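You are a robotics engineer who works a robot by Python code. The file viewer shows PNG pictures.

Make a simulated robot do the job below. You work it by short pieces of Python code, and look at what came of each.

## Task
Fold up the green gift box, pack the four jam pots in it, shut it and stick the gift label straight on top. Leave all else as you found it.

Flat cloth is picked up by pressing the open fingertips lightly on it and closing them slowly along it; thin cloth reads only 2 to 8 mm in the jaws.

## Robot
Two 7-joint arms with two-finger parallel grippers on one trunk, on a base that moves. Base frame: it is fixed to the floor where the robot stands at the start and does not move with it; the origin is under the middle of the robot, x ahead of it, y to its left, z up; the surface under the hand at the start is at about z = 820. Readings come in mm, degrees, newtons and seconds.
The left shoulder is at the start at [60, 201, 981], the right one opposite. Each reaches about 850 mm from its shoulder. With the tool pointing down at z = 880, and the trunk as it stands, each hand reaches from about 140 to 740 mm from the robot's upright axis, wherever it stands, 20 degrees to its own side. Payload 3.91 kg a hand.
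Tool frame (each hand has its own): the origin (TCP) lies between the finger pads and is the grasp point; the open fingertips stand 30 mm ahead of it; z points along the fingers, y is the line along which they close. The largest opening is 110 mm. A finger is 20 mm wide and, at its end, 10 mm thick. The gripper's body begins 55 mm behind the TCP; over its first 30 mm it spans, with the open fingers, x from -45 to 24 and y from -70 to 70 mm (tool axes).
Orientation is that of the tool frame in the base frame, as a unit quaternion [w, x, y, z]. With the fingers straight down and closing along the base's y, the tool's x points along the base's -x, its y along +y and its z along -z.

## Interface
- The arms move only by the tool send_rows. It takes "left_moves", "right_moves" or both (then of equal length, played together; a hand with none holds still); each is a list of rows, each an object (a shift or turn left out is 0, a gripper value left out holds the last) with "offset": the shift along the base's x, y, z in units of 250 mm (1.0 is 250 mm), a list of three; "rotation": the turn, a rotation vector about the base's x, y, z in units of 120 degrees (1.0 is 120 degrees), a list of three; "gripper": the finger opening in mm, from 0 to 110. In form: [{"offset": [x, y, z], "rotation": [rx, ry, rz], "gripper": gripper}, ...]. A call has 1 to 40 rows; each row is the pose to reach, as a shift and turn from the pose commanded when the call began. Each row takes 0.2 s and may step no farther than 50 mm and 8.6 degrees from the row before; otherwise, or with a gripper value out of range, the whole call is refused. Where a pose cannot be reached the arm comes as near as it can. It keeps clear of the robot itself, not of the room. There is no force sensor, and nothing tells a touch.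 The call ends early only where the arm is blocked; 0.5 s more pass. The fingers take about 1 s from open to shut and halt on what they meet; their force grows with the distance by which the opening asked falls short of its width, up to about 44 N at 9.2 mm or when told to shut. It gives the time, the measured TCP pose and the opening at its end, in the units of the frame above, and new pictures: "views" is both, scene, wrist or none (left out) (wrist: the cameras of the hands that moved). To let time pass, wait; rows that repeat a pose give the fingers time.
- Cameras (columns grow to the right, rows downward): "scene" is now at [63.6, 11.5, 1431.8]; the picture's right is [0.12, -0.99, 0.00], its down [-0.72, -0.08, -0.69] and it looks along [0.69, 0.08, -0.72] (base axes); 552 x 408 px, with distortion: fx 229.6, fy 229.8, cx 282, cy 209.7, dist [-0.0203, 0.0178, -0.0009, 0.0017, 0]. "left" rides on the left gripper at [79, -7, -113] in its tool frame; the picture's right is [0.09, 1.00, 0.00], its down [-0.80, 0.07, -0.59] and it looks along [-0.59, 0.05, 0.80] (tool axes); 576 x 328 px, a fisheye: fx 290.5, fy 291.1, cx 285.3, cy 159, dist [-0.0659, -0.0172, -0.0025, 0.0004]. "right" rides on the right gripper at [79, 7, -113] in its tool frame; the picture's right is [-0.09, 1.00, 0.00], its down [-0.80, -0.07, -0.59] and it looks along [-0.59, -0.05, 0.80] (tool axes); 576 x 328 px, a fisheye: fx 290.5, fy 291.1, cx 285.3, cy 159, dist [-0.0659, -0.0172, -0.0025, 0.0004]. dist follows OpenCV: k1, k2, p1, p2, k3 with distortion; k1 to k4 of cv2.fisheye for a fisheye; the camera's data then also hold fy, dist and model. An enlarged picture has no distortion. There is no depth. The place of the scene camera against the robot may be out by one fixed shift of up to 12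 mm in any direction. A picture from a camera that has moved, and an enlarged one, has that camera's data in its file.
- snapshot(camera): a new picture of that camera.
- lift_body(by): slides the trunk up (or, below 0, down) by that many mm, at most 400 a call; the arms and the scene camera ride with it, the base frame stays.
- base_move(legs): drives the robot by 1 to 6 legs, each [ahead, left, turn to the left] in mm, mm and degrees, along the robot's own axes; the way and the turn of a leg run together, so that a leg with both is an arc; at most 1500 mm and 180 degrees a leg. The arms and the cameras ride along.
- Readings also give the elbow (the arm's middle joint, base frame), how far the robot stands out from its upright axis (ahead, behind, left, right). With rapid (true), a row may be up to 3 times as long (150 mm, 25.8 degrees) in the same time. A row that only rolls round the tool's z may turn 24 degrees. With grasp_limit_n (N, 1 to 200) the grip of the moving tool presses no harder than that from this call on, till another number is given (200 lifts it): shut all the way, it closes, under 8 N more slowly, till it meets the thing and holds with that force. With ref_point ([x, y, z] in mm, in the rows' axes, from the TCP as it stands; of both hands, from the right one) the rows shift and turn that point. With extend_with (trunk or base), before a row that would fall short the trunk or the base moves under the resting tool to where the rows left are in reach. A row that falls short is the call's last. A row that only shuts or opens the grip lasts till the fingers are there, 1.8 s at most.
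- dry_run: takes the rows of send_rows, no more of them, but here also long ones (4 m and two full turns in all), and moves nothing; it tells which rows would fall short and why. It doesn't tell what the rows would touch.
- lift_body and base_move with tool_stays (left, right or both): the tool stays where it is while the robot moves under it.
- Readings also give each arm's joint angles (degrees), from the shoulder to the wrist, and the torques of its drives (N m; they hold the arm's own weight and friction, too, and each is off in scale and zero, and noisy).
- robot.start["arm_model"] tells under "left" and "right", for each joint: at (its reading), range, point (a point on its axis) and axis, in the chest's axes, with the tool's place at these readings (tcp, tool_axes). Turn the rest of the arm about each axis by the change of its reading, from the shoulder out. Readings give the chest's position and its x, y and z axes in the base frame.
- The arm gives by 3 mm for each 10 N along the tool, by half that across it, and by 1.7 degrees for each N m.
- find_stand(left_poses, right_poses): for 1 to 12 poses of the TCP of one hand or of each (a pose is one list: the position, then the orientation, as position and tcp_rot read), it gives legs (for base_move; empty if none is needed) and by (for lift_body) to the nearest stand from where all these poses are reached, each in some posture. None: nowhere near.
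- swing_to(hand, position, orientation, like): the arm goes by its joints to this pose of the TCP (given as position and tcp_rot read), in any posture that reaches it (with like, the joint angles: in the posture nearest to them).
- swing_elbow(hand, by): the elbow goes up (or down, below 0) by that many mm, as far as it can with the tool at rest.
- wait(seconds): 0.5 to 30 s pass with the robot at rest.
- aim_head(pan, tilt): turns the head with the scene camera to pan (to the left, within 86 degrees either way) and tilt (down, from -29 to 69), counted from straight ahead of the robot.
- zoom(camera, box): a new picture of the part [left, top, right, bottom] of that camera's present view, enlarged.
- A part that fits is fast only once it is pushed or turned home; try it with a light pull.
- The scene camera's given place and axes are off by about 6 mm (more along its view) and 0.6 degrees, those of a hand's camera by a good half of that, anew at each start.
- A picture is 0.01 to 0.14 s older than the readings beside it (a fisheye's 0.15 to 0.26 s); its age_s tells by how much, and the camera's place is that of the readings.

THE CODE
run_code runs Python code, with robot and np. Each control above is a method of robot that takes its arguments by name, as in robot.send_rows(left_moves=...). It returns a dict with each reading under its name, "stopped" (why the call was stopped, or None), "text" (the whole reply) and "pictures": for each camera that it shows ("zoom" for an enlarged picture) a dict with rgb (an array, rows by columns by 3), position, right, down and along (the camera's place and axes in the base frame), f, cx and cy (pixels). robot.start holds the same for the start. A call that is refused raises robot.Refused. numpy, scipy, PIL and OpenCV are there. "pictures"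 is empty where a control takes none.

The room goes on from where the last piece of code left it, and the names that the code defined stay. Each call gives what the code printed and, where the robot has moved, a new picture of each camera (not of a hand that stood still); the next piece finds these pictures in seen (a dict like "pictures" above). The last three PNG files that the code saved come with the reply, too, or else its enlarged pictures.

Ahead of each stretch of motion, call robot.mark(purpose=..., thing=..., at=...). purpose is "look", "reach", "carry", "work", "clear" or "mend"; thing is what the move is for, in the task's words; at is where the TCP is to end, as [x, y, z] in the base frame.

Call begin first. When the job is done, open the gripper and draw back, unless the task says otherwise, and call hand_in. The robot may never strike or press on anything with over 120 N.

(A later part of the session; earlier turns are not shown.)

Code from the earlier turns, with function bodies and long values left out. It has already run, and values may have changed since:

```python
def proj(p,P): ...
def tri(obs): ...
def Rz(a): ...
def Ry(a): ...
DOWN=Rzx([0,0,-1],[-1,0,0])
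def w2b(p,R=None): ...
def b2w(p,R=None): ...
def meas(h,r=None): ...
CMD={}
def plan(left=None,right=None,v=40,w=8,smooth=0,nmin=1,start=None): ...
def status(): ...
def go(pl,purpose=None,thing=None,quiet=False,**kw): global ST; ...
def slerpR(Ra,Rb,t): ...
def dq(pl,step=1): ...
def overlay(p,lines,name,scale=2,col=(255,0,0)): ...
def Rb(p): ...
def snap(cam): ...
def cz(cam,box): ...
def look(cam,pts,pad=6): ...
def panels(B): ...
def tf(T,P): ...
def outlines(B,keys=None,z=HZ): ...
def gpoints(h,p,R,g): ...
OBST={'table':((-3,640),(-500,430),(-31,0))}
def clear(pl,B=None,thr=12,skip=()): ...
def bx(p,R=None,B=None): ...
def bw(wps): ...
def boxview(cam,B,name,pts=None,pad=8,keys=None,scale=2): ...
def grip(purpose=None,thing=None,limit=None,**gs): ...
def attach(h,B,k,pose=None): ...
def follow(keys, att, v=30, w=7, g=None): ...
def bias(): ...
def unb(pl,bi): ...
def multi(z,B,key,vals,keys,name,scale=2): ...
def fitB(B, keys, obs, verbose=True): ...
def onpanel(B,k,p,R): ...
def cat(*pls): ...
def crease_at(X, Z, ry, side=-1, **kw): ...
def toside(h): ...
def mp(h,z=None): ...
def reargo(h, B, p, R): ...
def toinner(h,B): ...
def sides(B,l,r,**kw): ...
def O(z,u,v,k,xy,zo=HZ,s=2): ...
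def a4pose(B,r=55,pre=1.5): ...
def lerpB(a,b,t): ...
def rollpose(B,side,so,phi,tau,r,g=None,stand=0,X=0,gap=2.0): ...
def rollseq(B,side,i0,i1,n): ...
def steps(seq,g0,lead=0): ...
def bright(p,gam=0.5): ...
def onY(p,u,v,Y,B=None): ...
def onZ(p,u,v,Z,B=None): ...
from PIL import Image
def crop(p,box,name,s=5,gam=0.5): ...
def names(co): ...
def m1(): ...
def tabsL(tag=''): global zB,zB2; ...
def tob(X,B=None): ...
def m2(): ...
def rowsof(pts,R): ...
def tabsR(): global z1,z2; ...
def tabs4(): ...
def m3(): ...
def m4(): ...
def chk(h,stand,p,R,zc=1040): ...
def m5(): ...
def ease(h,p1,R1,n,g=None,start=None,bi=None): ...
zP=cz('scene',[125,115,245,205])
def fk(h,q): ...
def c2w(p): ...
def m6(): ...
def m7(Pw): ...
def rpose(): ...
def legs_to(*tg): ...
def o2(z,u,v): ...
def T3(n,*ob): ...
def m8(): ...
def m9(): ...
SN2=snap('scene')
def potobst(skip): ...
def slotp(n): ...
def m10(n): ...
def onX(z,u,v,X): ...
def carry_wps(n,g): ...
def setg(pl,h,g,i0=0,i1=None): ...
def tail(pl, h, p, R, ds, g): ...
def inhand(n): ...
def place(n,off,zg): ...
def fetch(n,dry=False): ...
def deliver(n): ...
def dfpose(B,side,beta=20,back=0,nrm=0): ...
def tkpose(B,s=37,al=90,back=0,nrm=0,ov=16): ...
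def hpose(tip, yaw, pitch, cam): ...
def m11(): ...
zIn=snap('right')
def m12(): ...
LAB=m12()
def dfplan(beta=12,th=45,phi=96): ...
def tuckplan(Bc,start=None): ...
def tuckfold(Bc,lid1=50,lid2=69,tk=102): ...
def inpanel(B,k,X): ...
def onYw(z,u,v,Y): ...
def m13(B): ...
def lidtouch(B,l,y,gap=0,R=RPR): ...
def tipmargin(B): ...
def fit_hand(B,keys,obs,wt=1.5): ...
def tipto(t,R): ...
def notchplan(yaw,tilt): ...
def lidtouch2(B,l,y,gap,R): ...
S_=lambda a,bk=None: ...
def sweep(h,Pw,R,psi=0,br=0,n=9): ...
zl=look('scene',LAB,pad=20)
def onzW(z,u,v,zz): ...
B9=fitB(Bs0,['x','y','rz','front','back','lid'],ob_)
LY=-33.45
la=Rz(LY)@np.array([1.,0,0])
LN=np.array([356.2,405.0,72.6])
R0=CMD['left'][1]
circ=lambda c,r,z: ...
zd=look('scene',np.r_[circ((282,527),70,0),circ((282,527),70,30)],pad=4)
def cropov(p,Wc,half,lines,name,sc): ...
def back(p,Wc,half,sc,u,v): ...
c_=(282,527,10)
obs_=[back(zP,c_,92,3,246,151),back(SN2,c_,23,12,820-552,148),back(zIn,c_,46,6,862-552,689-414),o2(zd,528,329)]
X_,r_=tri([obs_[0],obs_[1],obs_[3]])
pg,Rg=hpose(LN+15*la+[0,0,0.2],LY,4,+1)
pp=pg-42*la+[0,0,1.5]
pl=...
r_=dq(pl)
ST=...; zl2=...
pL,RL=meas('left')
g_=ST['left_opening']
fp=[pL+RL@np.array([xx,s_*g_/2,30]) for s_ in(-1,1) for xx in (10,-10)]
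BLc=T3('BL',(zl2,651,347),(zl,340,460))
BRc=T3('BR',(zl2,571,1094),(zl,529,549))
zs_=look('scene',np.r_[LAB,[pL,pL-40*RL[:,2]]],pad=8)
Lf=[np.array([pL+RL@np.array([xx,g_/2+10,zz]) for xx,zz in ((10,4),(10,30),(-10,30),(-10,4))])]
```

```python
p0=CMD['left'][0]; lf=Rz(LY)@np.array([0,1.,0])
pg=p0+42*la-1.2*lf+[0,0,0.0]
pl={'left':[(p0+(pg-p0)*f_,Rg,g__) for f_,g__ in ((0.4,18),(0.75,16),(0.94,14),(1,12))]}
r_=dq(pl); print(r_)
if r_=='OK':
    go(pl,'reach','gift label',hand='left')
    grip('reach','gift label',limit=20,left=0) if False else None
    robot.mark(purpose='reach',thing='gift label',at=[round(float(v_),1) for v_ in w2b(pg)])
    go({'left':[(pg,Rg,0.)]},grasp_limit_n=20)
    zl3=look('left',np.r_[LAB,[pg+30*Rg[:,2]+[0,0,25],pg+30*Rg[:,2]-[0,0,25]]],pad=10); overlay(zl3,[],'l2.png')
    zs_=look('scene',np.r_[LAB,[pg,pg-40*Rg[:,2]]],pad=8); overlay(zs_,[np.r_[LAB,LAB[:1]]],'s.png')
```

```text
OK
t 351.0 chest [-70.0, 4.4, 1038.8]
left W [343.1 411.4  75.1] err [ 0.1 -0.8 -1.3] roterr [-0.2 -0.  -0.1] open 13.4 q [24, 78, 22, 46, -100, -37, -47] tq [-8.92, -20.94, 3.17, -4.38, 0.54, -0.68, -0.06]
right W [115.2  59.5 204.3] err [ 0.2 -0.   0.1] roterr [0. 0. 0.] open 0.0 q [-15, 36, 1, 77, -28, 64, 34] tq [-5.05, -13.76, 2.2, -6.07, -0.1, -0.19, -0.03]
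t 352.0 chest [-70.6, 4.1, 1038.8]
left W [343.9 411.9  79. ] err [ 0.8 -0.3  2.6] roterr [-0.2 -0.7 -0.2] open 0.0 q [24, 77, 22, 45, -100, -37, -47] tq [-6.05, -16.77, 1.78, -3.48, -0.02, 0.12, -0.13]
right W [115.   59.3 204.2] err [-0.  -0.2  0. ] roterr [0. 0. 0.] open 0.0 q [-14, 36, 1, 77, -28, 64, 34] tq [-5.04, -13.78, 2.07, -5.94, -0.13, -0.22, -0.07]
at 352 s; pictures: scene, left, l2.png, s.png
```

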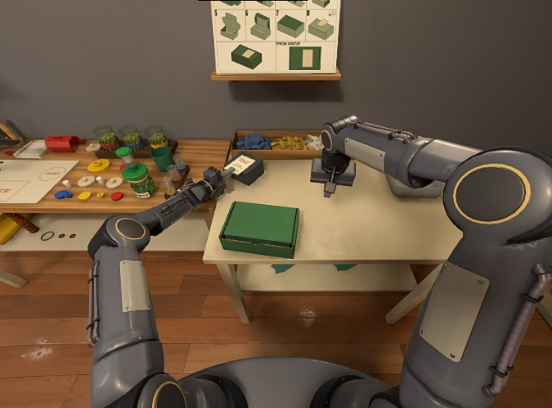

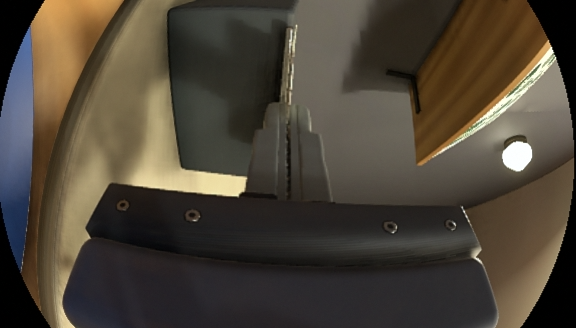

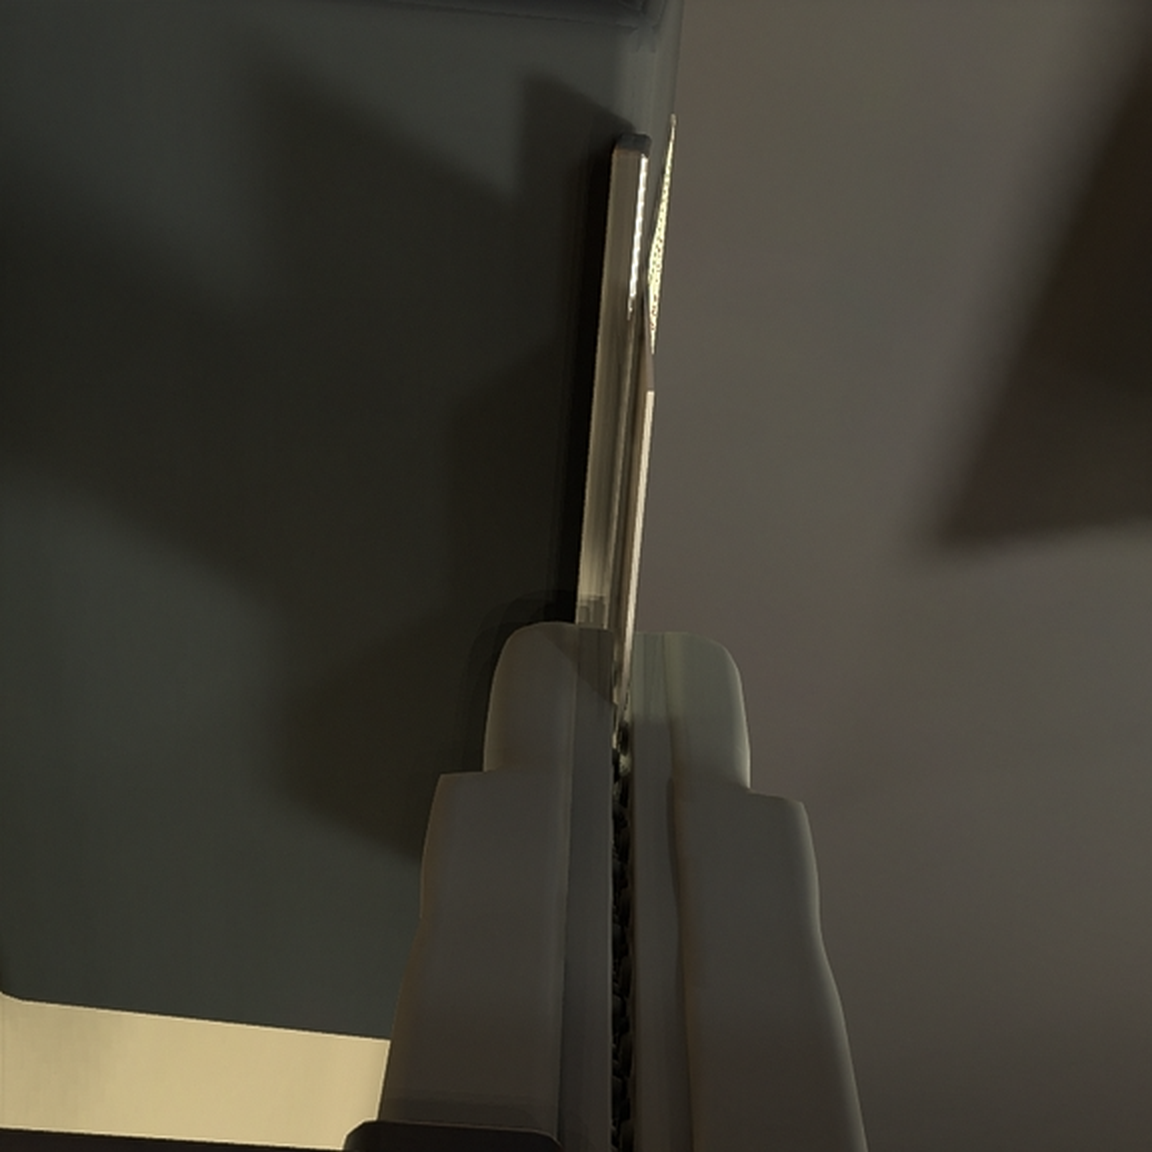

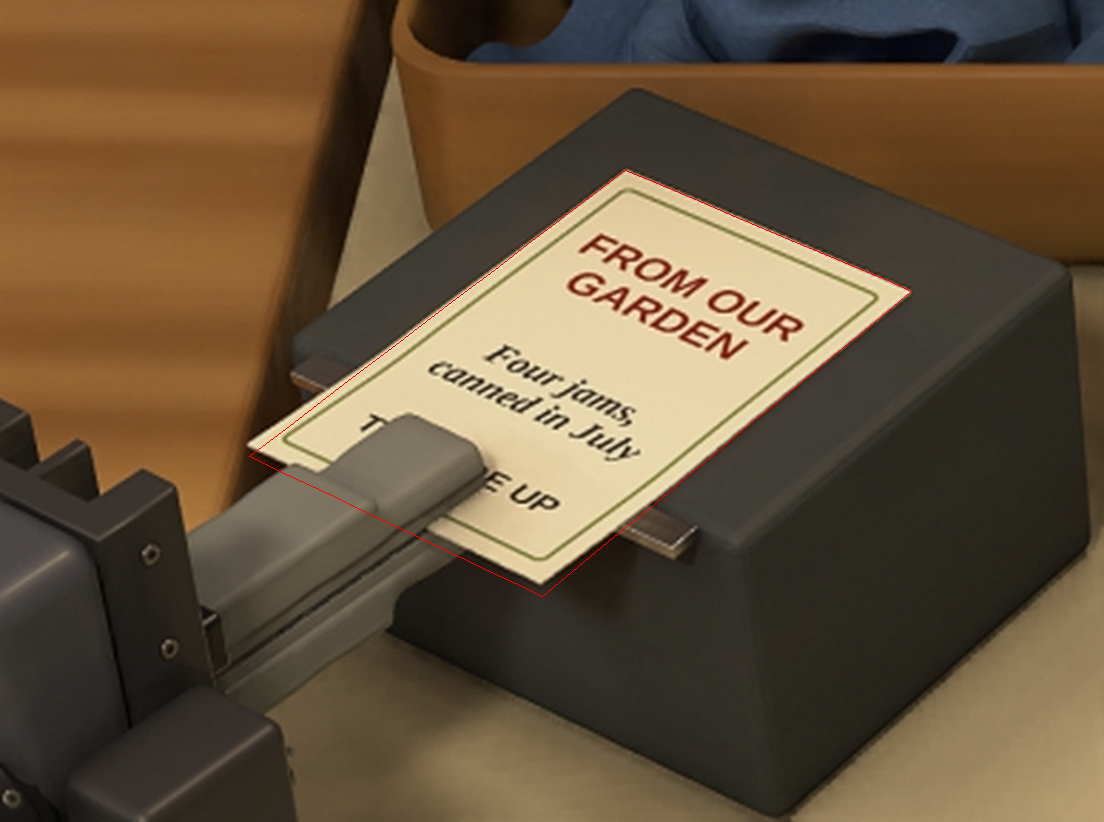

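```python
pl={'left':[(pg+np.array([0,0,dz])-db*la,Rg,0.) for dz,db in ((7,0),(14,1),(22,3),(30,6))]}
go(pl,'carry','gift label',hand='left')
pL,RL=meas('left')
zl3=look('left',np.r_[LAB,LAB+[0,0,35],[pL+30*Rg[:,2]+[0,0,25]]],pad=10); overlay(zl3,[],'l2.png')
zs_=look('scene',np.r_[LAB,LAB+[0,0,35],[pL,pL-40*Rg[:,2]]],pad=8); overlay(zs_,[np.r_[LAB,LAB[:1]]],'s.png')
```

```text
t 353.2 chest [-69.2, 4.8, 1040.9]
left W [338.2 415.3 107. ] err [ 0.1 -0.3  0.6] roterr [ 0.1 -0.2 -0.2] open 0.0 q [25, 73, 25, 50, -101, -35, -47] tq [-8.38, -20.12, 3.26, -4.24, 0.42, -0.65, 0.02]
right W [115.   59.6 204.5] err [0.  0.1 0.3] roterr [0. 0. 0.] open 0.0 q [-14, 36, 1, 77, -28, 64, 34] tq [-5.37, -13.33, 2.12, -6.18, -0.08, -0.28, -0.08]
at 353 s; pictures: scene, left, l2.png, s.png
```

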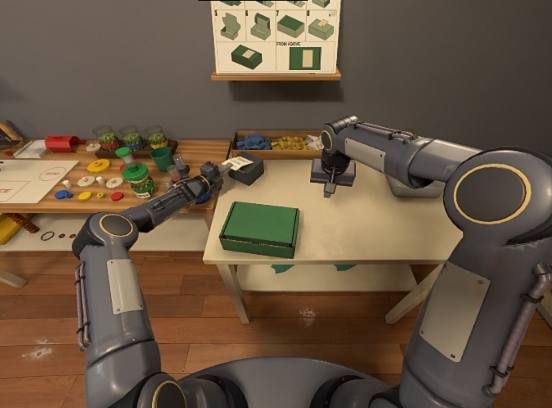

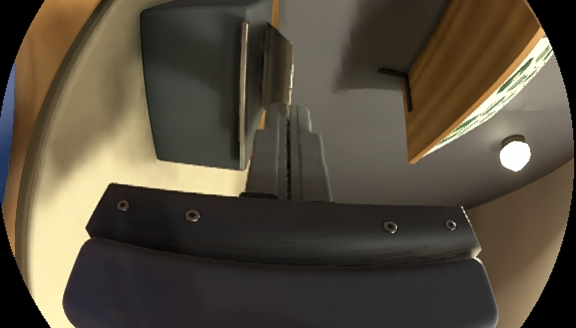

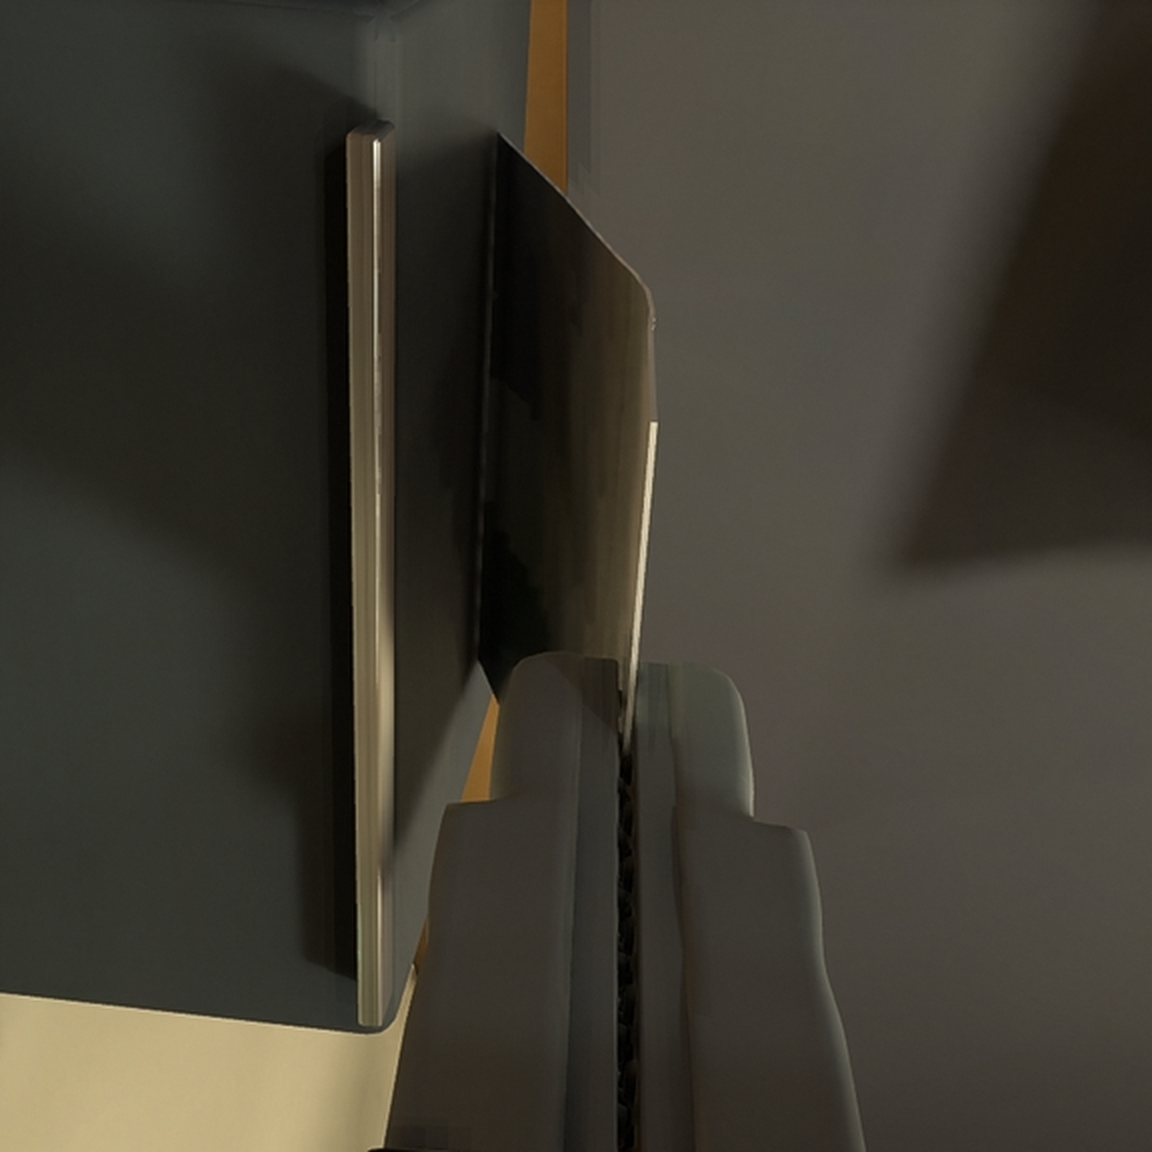

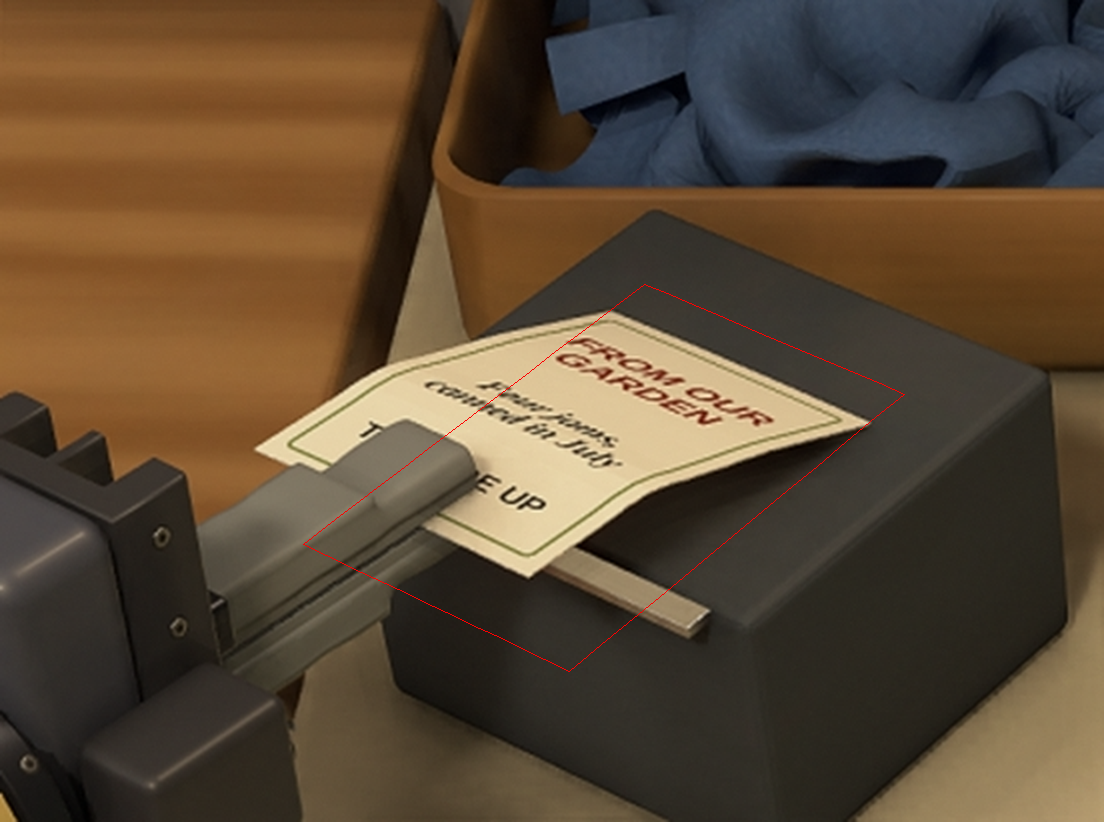

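```python
def lidp(B,l,y,h=0.):
    T_=panels(B)['lid'][0]; return tf(T_,[148.4+l,y,0])-h*T_[:3,2]
print(np.round(lidp(B9,15.1,-20),1),np.round(lidp(B9,91.3,-20),1),np.round(lidp(B9,129.4,-20),1),np.round(lidp(B9,72,-20,10),1))
def hingepose(Hp,yaw,pitch,d=22.):
    z=Rz(yaw)@Ry(pitch)@np.array([1.,0,0]); return hpose(np.array(Hp)-d*z,yaw,pitch,+1)
ba=Rz(B9['rz'])@np.array([1.,0,0]); FE=lidp(B9,15.1,-20)
def arcpose(phi,pitch,up=0.,L=76.2,B=None):
    return hingepose(FE-L*np.cos(np.radians(phi))*ba+[0,0,L*np.sin(np.radians(phi))+up],B9['rz'],pitch)
for pit in (5,15,25):
    ph,Rh=arcpose(45,pit,30); pe,Re=arcpose(0,30,1)
    pl=plan(left=[(CMD['left'][0]-50*la+[0,0,55],None,0),(ph,Rh,0)],v=40,w=8,smooth=12)
    pl=plan(left=[arcpose(45,pit)+(0,),arcpose(20,(pit+30)/2)+(0,),(pe,Re,0),(pe-50*Re[:,2],Re,6)],v=20,start=pl)
    print(pit,np.round(ph),np.round(pe),dq(pl))
```

```text
[154.4 234.8  76.8] [ 79.  245.8  76.1] [ 41.3 251.3  75.8] [ 98.  243.   86.3]
5 [ 50. 250. 165.] [ 34. 252. 104.] OK
15 [ 51. 250. 174.] [ 34. 252. 104.] OK
25 [ 54. 249. 183.] [ 34. 252. 104.] OK
at 353 s; pictures: scene
```

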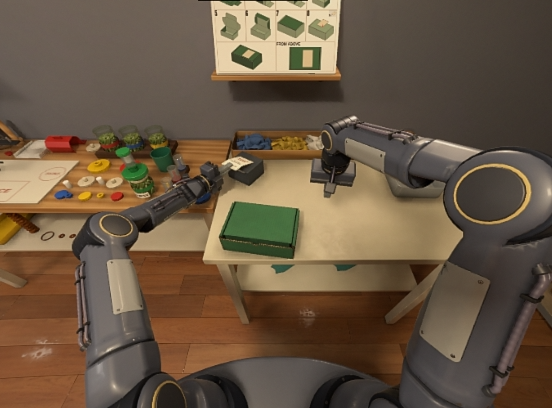

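```python
ph,Rh=arcpose(45,5,32)
c0=CMD['left'][0]
pl=plan(left=[(c0-22*la+[0,0,40],None,0),(c0-75*la+[-10,-15,62],slerpR(Rg,Rh,0.1),0),(ph,Rh,0)],v=34,w=6,smooth=16)
e=pl['left'][-1]; e2=pl['left'][-2]
pl['left']=pl['left'][:-1]+[(e2[0]+(e[0]-e2[0])*f_,slerpR(e2[1],e[1],f_),0.) for f_ in (0.65,0.92,1.0)]
clear(pl,B9,thr=25); r_=dq(pl); print(r_)
if r_=='OK':
    go(pl,'carry','gift label',hand='left')
    pL,RL=meas('left')
    TG=np.array([lidp(B9,l,y) for l,y in ((15.1,18.1),(15.1,-58.1),(129.4,-58.1),(129.4,18.1),(15.1,18.1))])
    pts_=np.r_[TG,TG+[0,0,95]]
    hs=look('scene',pts_,pad=8); overlay(hs,[TG],'s.png')
    hr=look('right',pts_,pad=10); overlay(hr,[TG],'r.png')
    hl=look('left',pts_[[0,1,5,6,7,8]],pad=10); overlay(hl,[TG],'l.png')
```

```text
clear(14 rows): all > 25
OK
t 356.3 chest [-69.4, 4.1, 1041.3]
left W [ 49.7 250.3 167.1] err [-0.1  0.2 -0.1] roterr [ 0.1 -0.1  0. ] open 0.0 q [5, 52, 31, 130, 11, -84, -134] tq [-5.48, -12.03, 3.18, -1.73, -1.18, -0.53, -0.03]
right W [115.2  59.  204.1] err [ 0.2 -0.5 -0.1] roterr [0. 0. 0.] open 0.0 q [-14, 36, 1, 77, -28, 64, 34] tq [-5.32, -13.95, 2.44, -5.92, -0.1, -0.26, -0.06]
at 356 s; pictures: scene, left, s.png, r.png, l.png
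```

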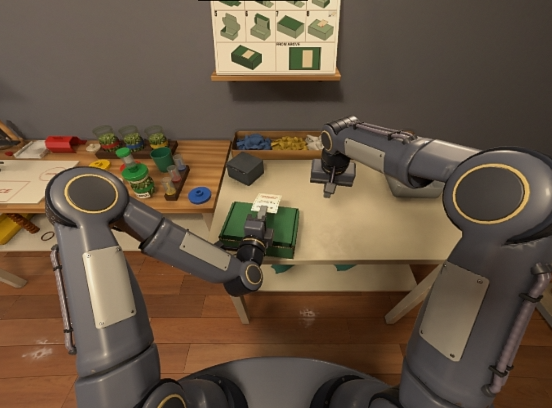

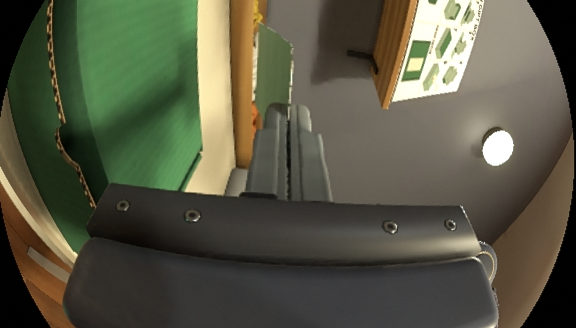

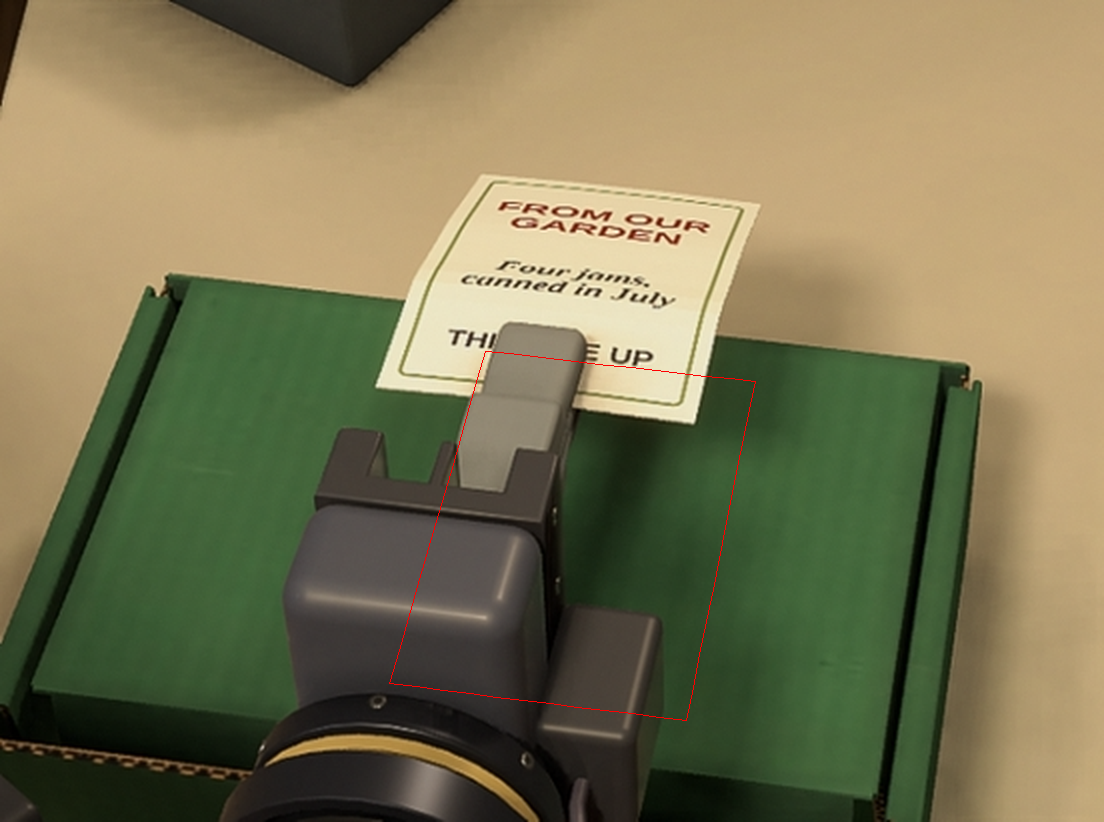

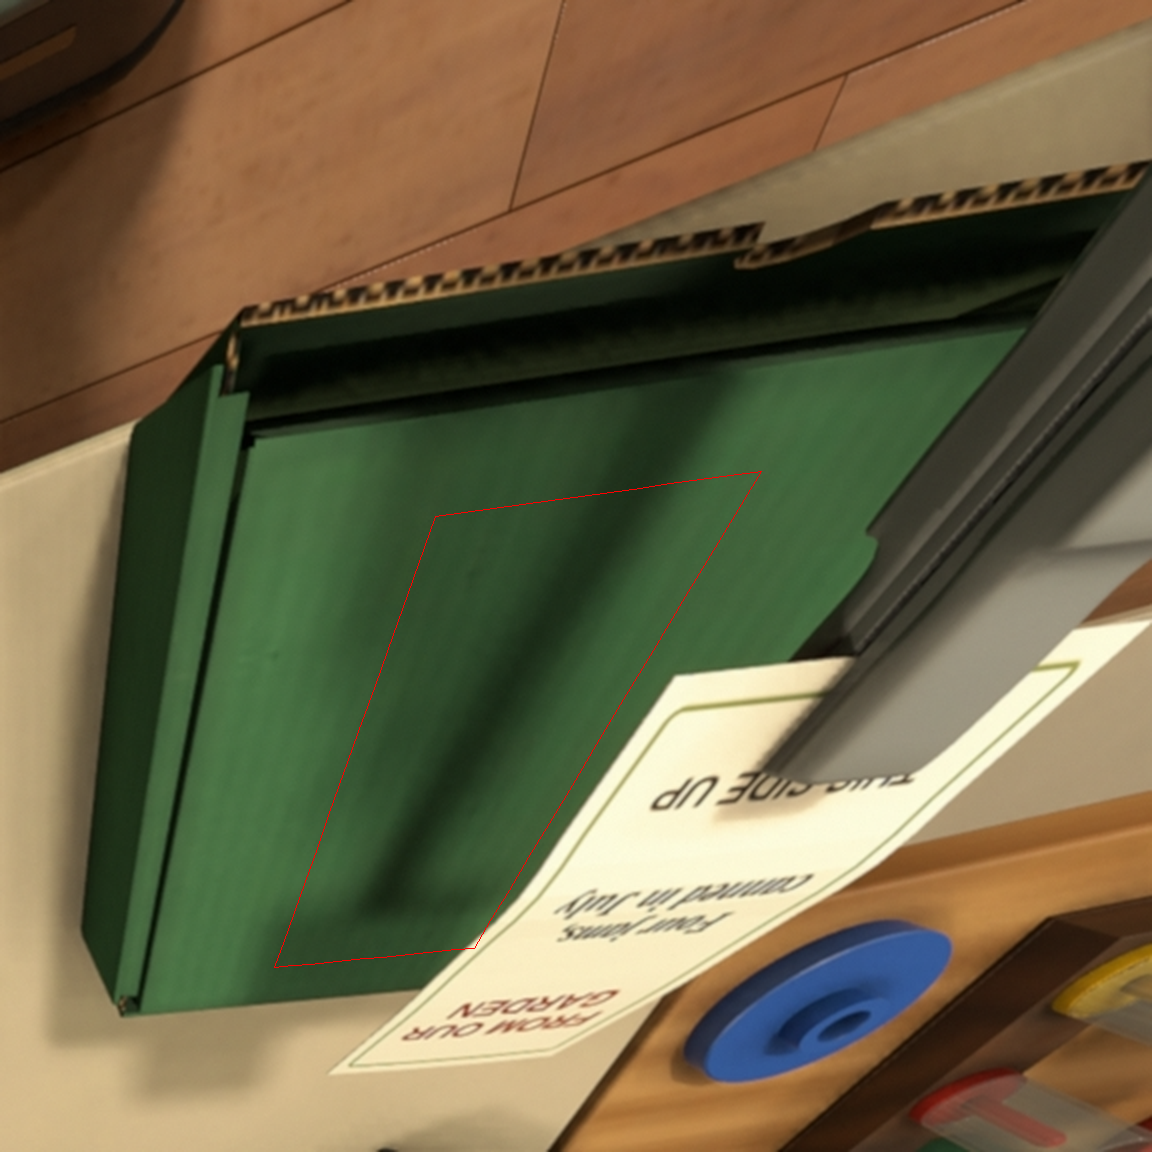

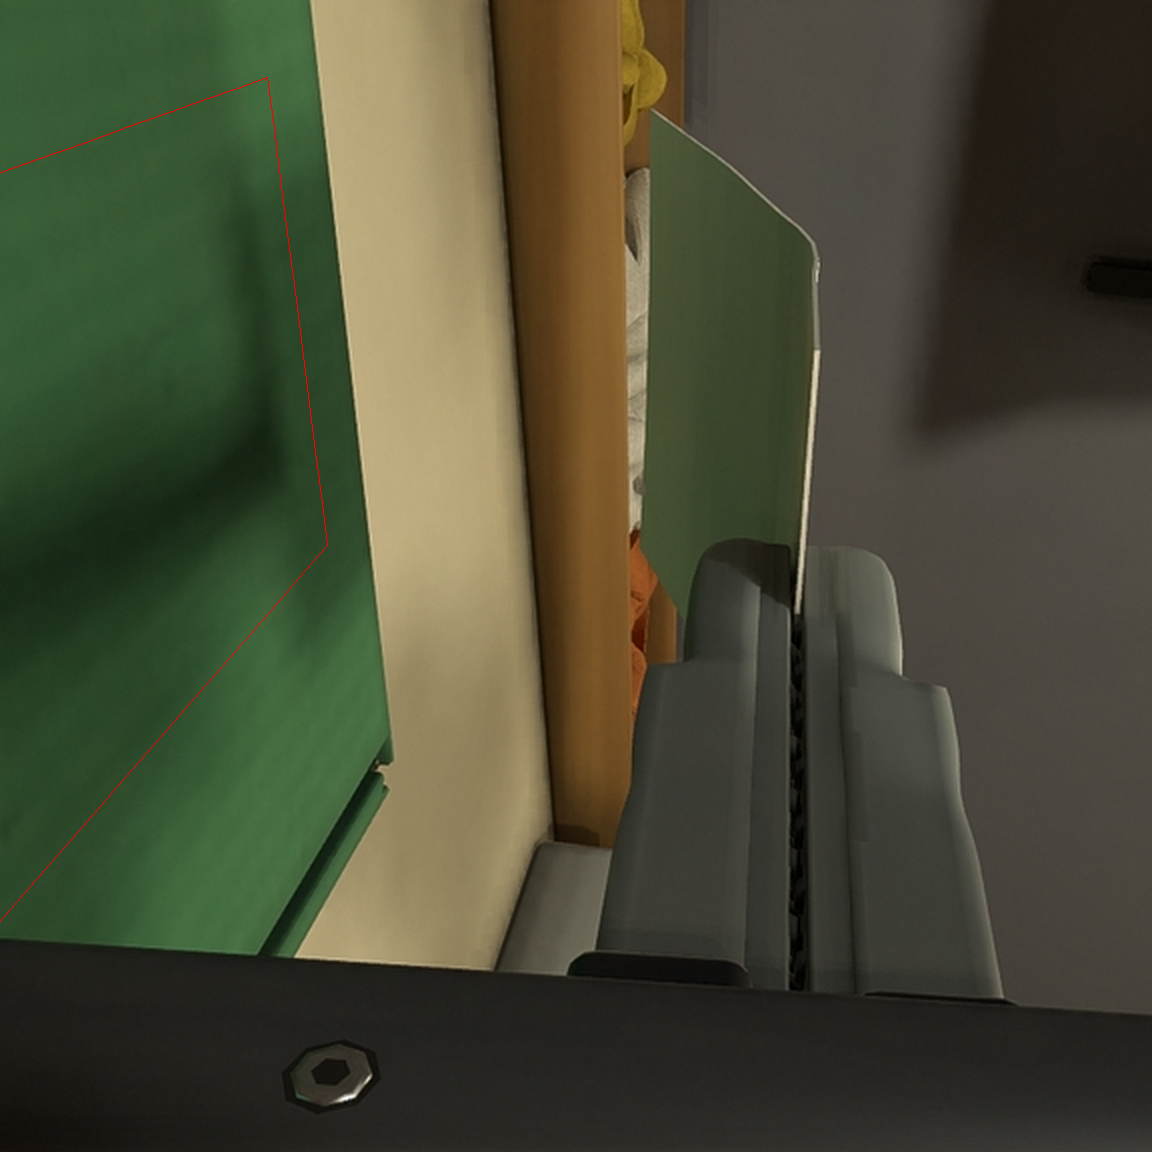

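```python
FL_=T3('far-left',(hs,482,175),(hr,553,1054),(hl,652,110))
FR_=T3('far-right',(hs,761,204),(hr,329,1073))
NR_=T3('near-right',(hs,695,423),(hr,674,676))
NL_=T3('near-left',(hs,376,386),(hl,818,350))
for n,c in (('FL',FL_),('FR',FR_),('NR',NR_),('NL',NL_)): print(n,'tool',np.round(RL.T@(c-pL),1),'box',np.round(Rz(-B9['rz'])@(c-[B9['x'],B9['y'],0]),1))
print('target box',np.round((TG-[B9['x'],B9['y'],0])@Rz(B9['rz']),1))
# box corners from scene + right
for n,a,b in (('lid FR',(881,799),(252,437)),('lid RR',(938,362),(141,1012))):
    c=T3(n,(hs,)+a,(hr,)+b); print(np.round(Rz(-B9['rz'])@(c-[B9['x'],B9['y'],0]),1))
overlay(hr,outlines(B9,['lid','front','ssR']),'r.png'); overlay(hl,outlines(B9,['lid','back','ssR']),'l.png')
```

```text
far-left [172.5 270.2 132.4] [0.6 0.6 0.2]
far-right [161.2 195.6 132.9] [0.6 0.6]
near-right [ 57.3 210.6 165.4] [0.2 0.2]
near-left [ 67.1 285.2 166.2] [0.4 0.4]
FL tool [ 37.2 -24.5 121.2] box [ 78.4  17.6 132.4]
FR tool [-38.2 -23.8 120.7] box [ 77.9 -57.8 132.9]
NR tool [-38.2  -0.4  13.3] box [-27.1 -58.  165.4]
NL tool [37.   0.1 12.2] box [-28.2  17.2 166.2]
target box [[ 65.5  18.1  76.8]
 [ 65.5 -58.1  76.8]
 [-48.8 -58.1  75.8]
 [-48.8  18.1  75.8]
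 [ 65.5  18.1  76.8]]
lid FR [ 12.2 165.6  77. ] [0.3 0.3]
[ -65.2 -109.    77. ]
lid RR [156.5 146.   76.2] [0.6 0.6]
[  80.3 -107.6   76.2]
at 356 s; pictures: r.png, l.png
```

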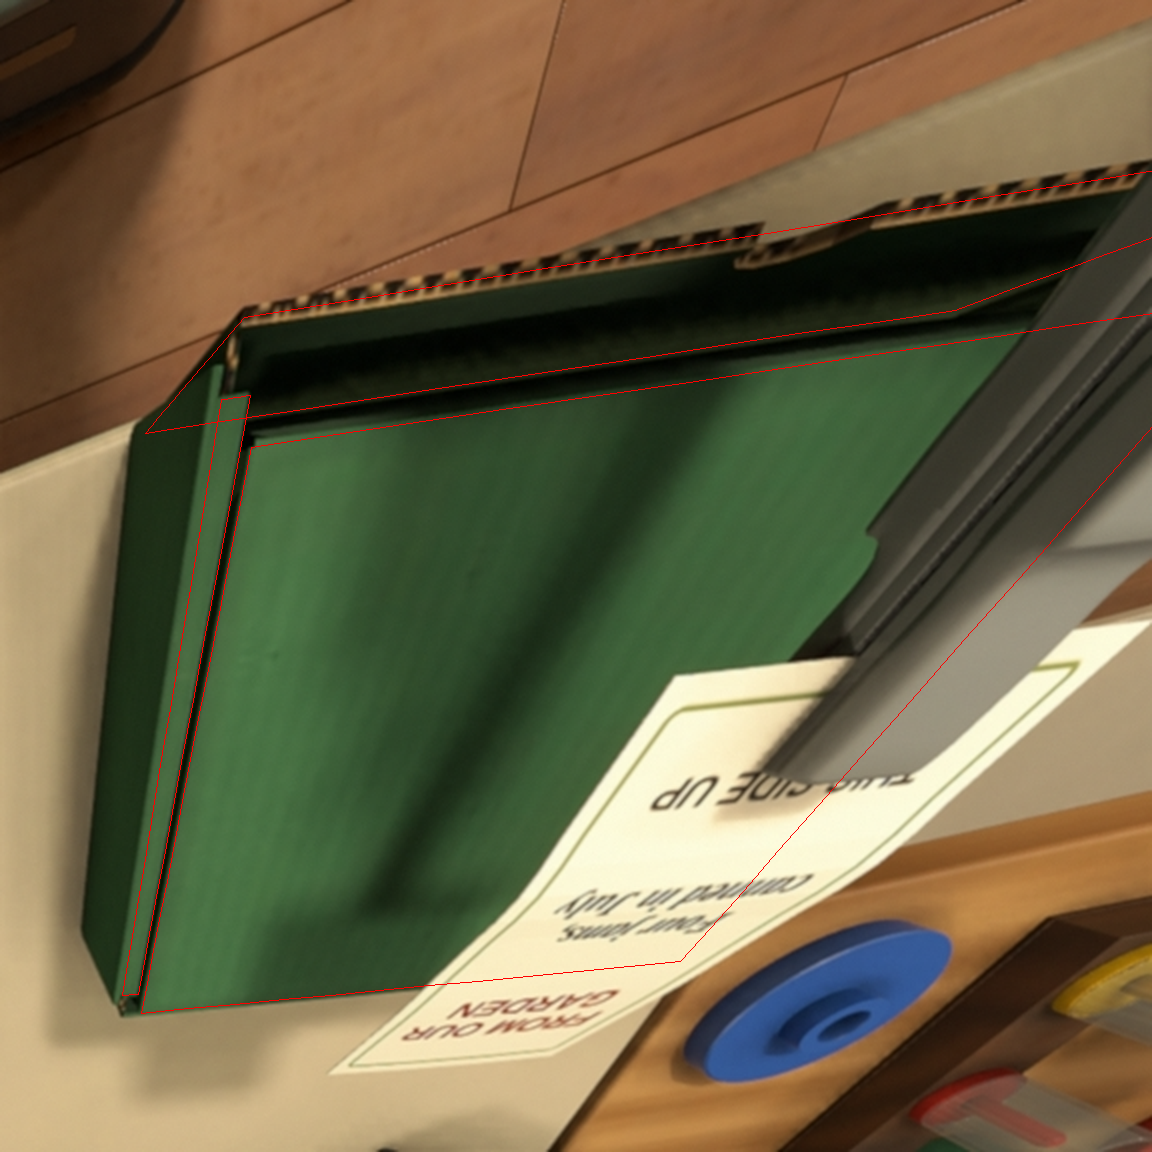

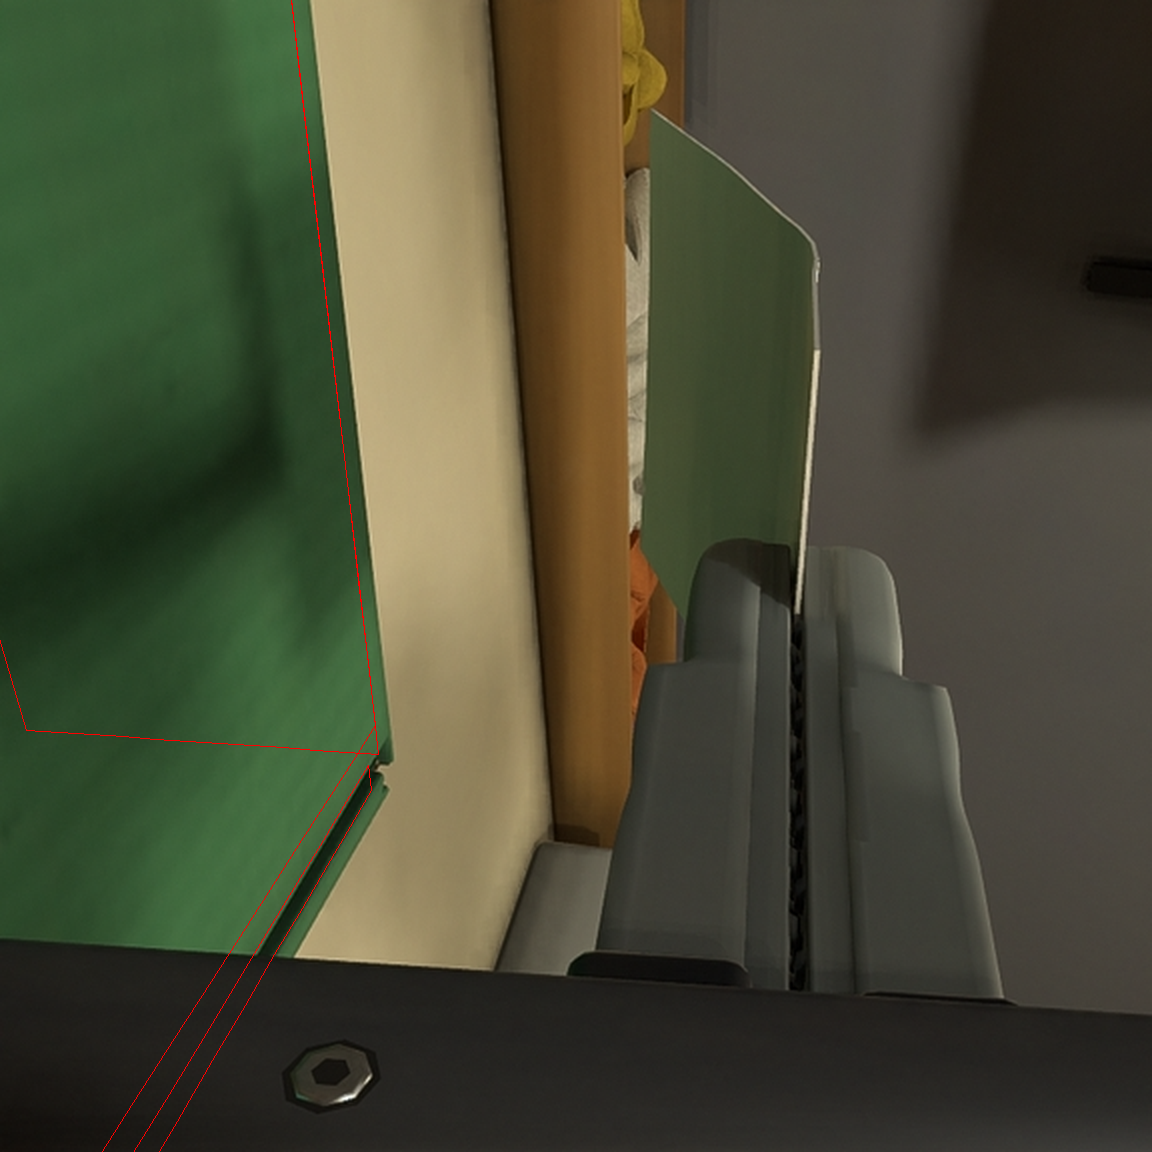

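```python
zsh=cz('scene',[268,36,344,80]); I=Image.fromarray(zsh['rgb']); I.resize((I.width*2,I.height*2),Image.LANCZOS).save('s.png')
zsh2=cz('scene',[210,0,344,80]); I=Image.fromarray(zsh2['rgb']); I.resize((I.width*2,I.height*2),Image.LANCZOS).save('s2.png')
```

```text
at 356 s; pictures: s.png, s2.png
```

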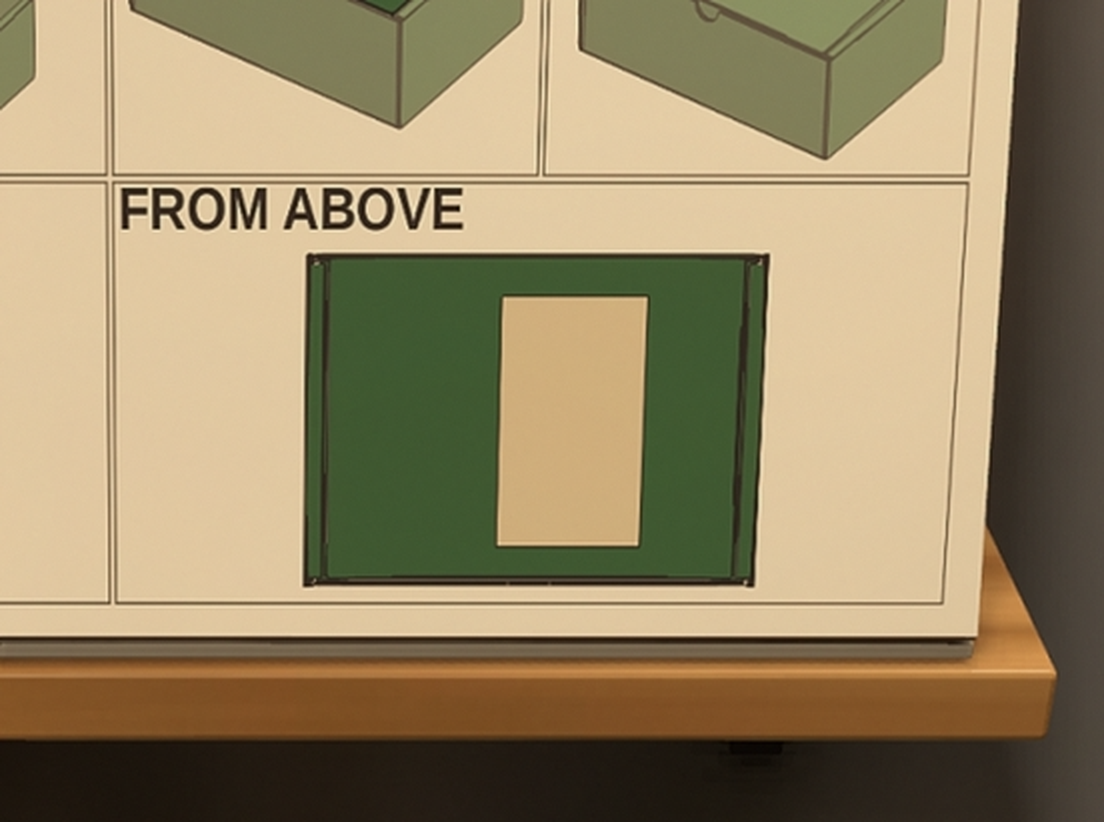

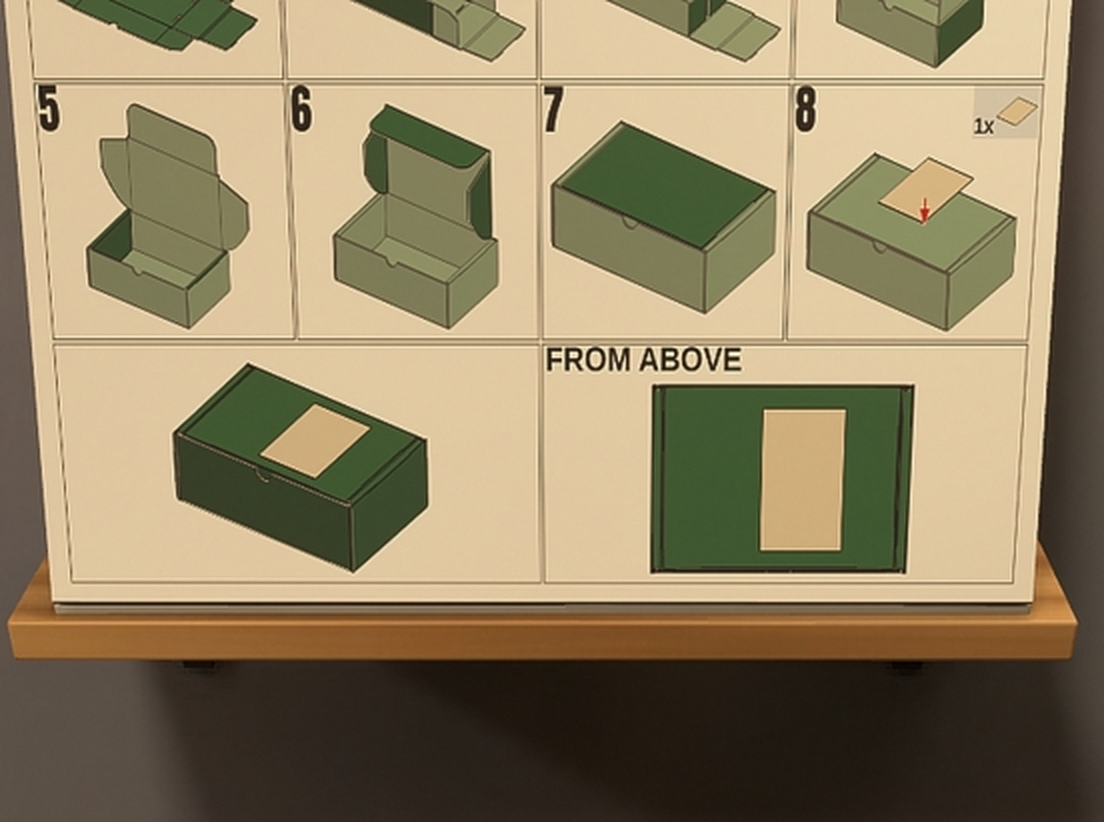

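```python
FE=bx([65.0,-19.7,77.0],B=B9); yawL=B9['rz']-0.1
def arcp(phi,pitch,L,up=0.):
    return hingepose(FE-L*np.cos(np.radians(phi))*ba+[0,0,L*np.sin(np.radians(phi))+up],yawL,pitch,d=20.8)
rowsL=[arcp(23.9,5,74.2,u_)+(0.,) for u_ in (46,32,19,9,3,0)]+[arcp(ph_,pi_,L_)+(0.,) for ph_,pi_,L_ in ((19,8,74.5),(14,12,74.8),(9.5,16,75.1),(5.5,19,75.3),(3.2,20,75.3))]
RV=Rz(B9['rz'])@DOWN
def presspose(xb,gap,yb=-20,B=None):
    B=B or B9; return tipto(bx([xb,yb,77.0+gap],B=B),RV),RV
pr,_=presspose(48,22)
plr=plan(right=[(pr+[-5,-75,55],slerpR(CMD['right'][1],RV,0.7),30),(pr+[0,-10,18],RV,40),(pr,RV,40)],v=40,nmin=len(rowsL),smooth=14)
pl={'left':rowsL,'right':plr['right']}
print(len(plr['right']),[np.round(r[0]).tolist() for r in rowsL]); print([np.round(r[0]).tolist() for r in plr['right']])
clear(pl,B9,thr=25); print(dq(pl))
pl2=plan(right=[presspose(48,-4)+(40,),presspose(8,10)+(40,),presspose(-32,-6)+(40,)],start=pl); print(dq(pl2))
```

```text
11 [[37.0, 252.0, 157.0], [37.0, 252.0, 143.0], [37.0, 252.0, 130.0], [37.0, 252.0, 120.0], [37.0, 252.0, 114.0], [37.0, 252.0, 111.0], [34.0, 253.0, 108.0], [33.0, 253.0, 106.0], [32.0, 253.0, 103.0], [32.0, 253.0, 101.0], [32.0, 253.0, 99.0]]
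[[118.0, 77.0, 201.0], [121.0, 95.0, 197.0], [124.0, 112.0, 194.0], [127.0, 130.0, 190.0], [130.0, 148.0, 186.0], [132.0, 165.0, 181.0], [134.0, 181.0, 173.0], [135.0, 197.0, 164.0], [136.0, 212.0, 155.0], [137.0, 227.0, 144.0], [137.0, 237.0, 129.0]]
clear(11 rows): left-f--lid 3.1@10; left-f--front 14.3@10; left-f--tuck 9.4@10; left-f+-lid 12.3@10; left-f+-tuck 23.4@10; right-f+-lid 22.3@10; right-f--lid 22.3@10
OK
OK
at 356 s; pictures: scene
```

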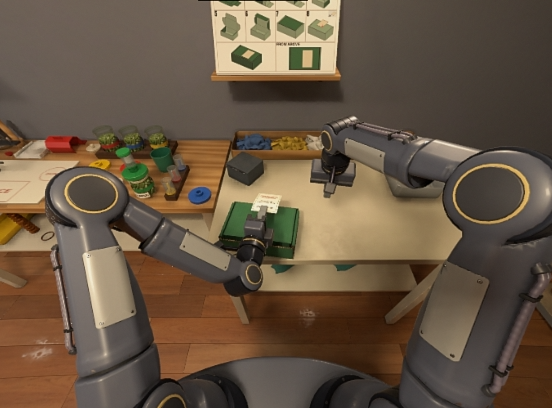

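```python
go(pl,'carry','gift label',hand='left')
pts_=np.r_[TG,[lidp(B9,0,107),lidp(B9,144,-107),lidp(B9,0,-107)]]
hs=look('scene',pts_,pad=6); overlay(hs,[TG],'s.png')
hr=look('right',TG,pad=25); overlay(hr,[TG]+outlines(B9,['lid']),'r.png')
hl=look('left',TG,pad=15); overlay(hl,[TG],'l.png')
```

```text
t 359.4 chest [-69.5, 4.7, 1040.7]
left W [ 32.  251.3  97. ] err [-0.3 -1.7 -1.6] roterr [-0.2  0.1  0. ] open 0.0 q [7, 55, 31, 131, 19, -76, -136] tq [-4.67, -12.58, 2.66, -1.06, -0.89, -0.68, -0.05]
right W [138.3 238.  131.6] err [1.2 0.7 2.6] roterr [-0.  -0.2 -0.1] open 39.8 q [-25, 65, 4, 47, -22, 78, 42] tq [-6.46, -18.0, 1.71, -6.33, 0.03, 0.06, -0.08]
at 359 s; pictures: scene, right, left, s.png, r.png, l.png
```

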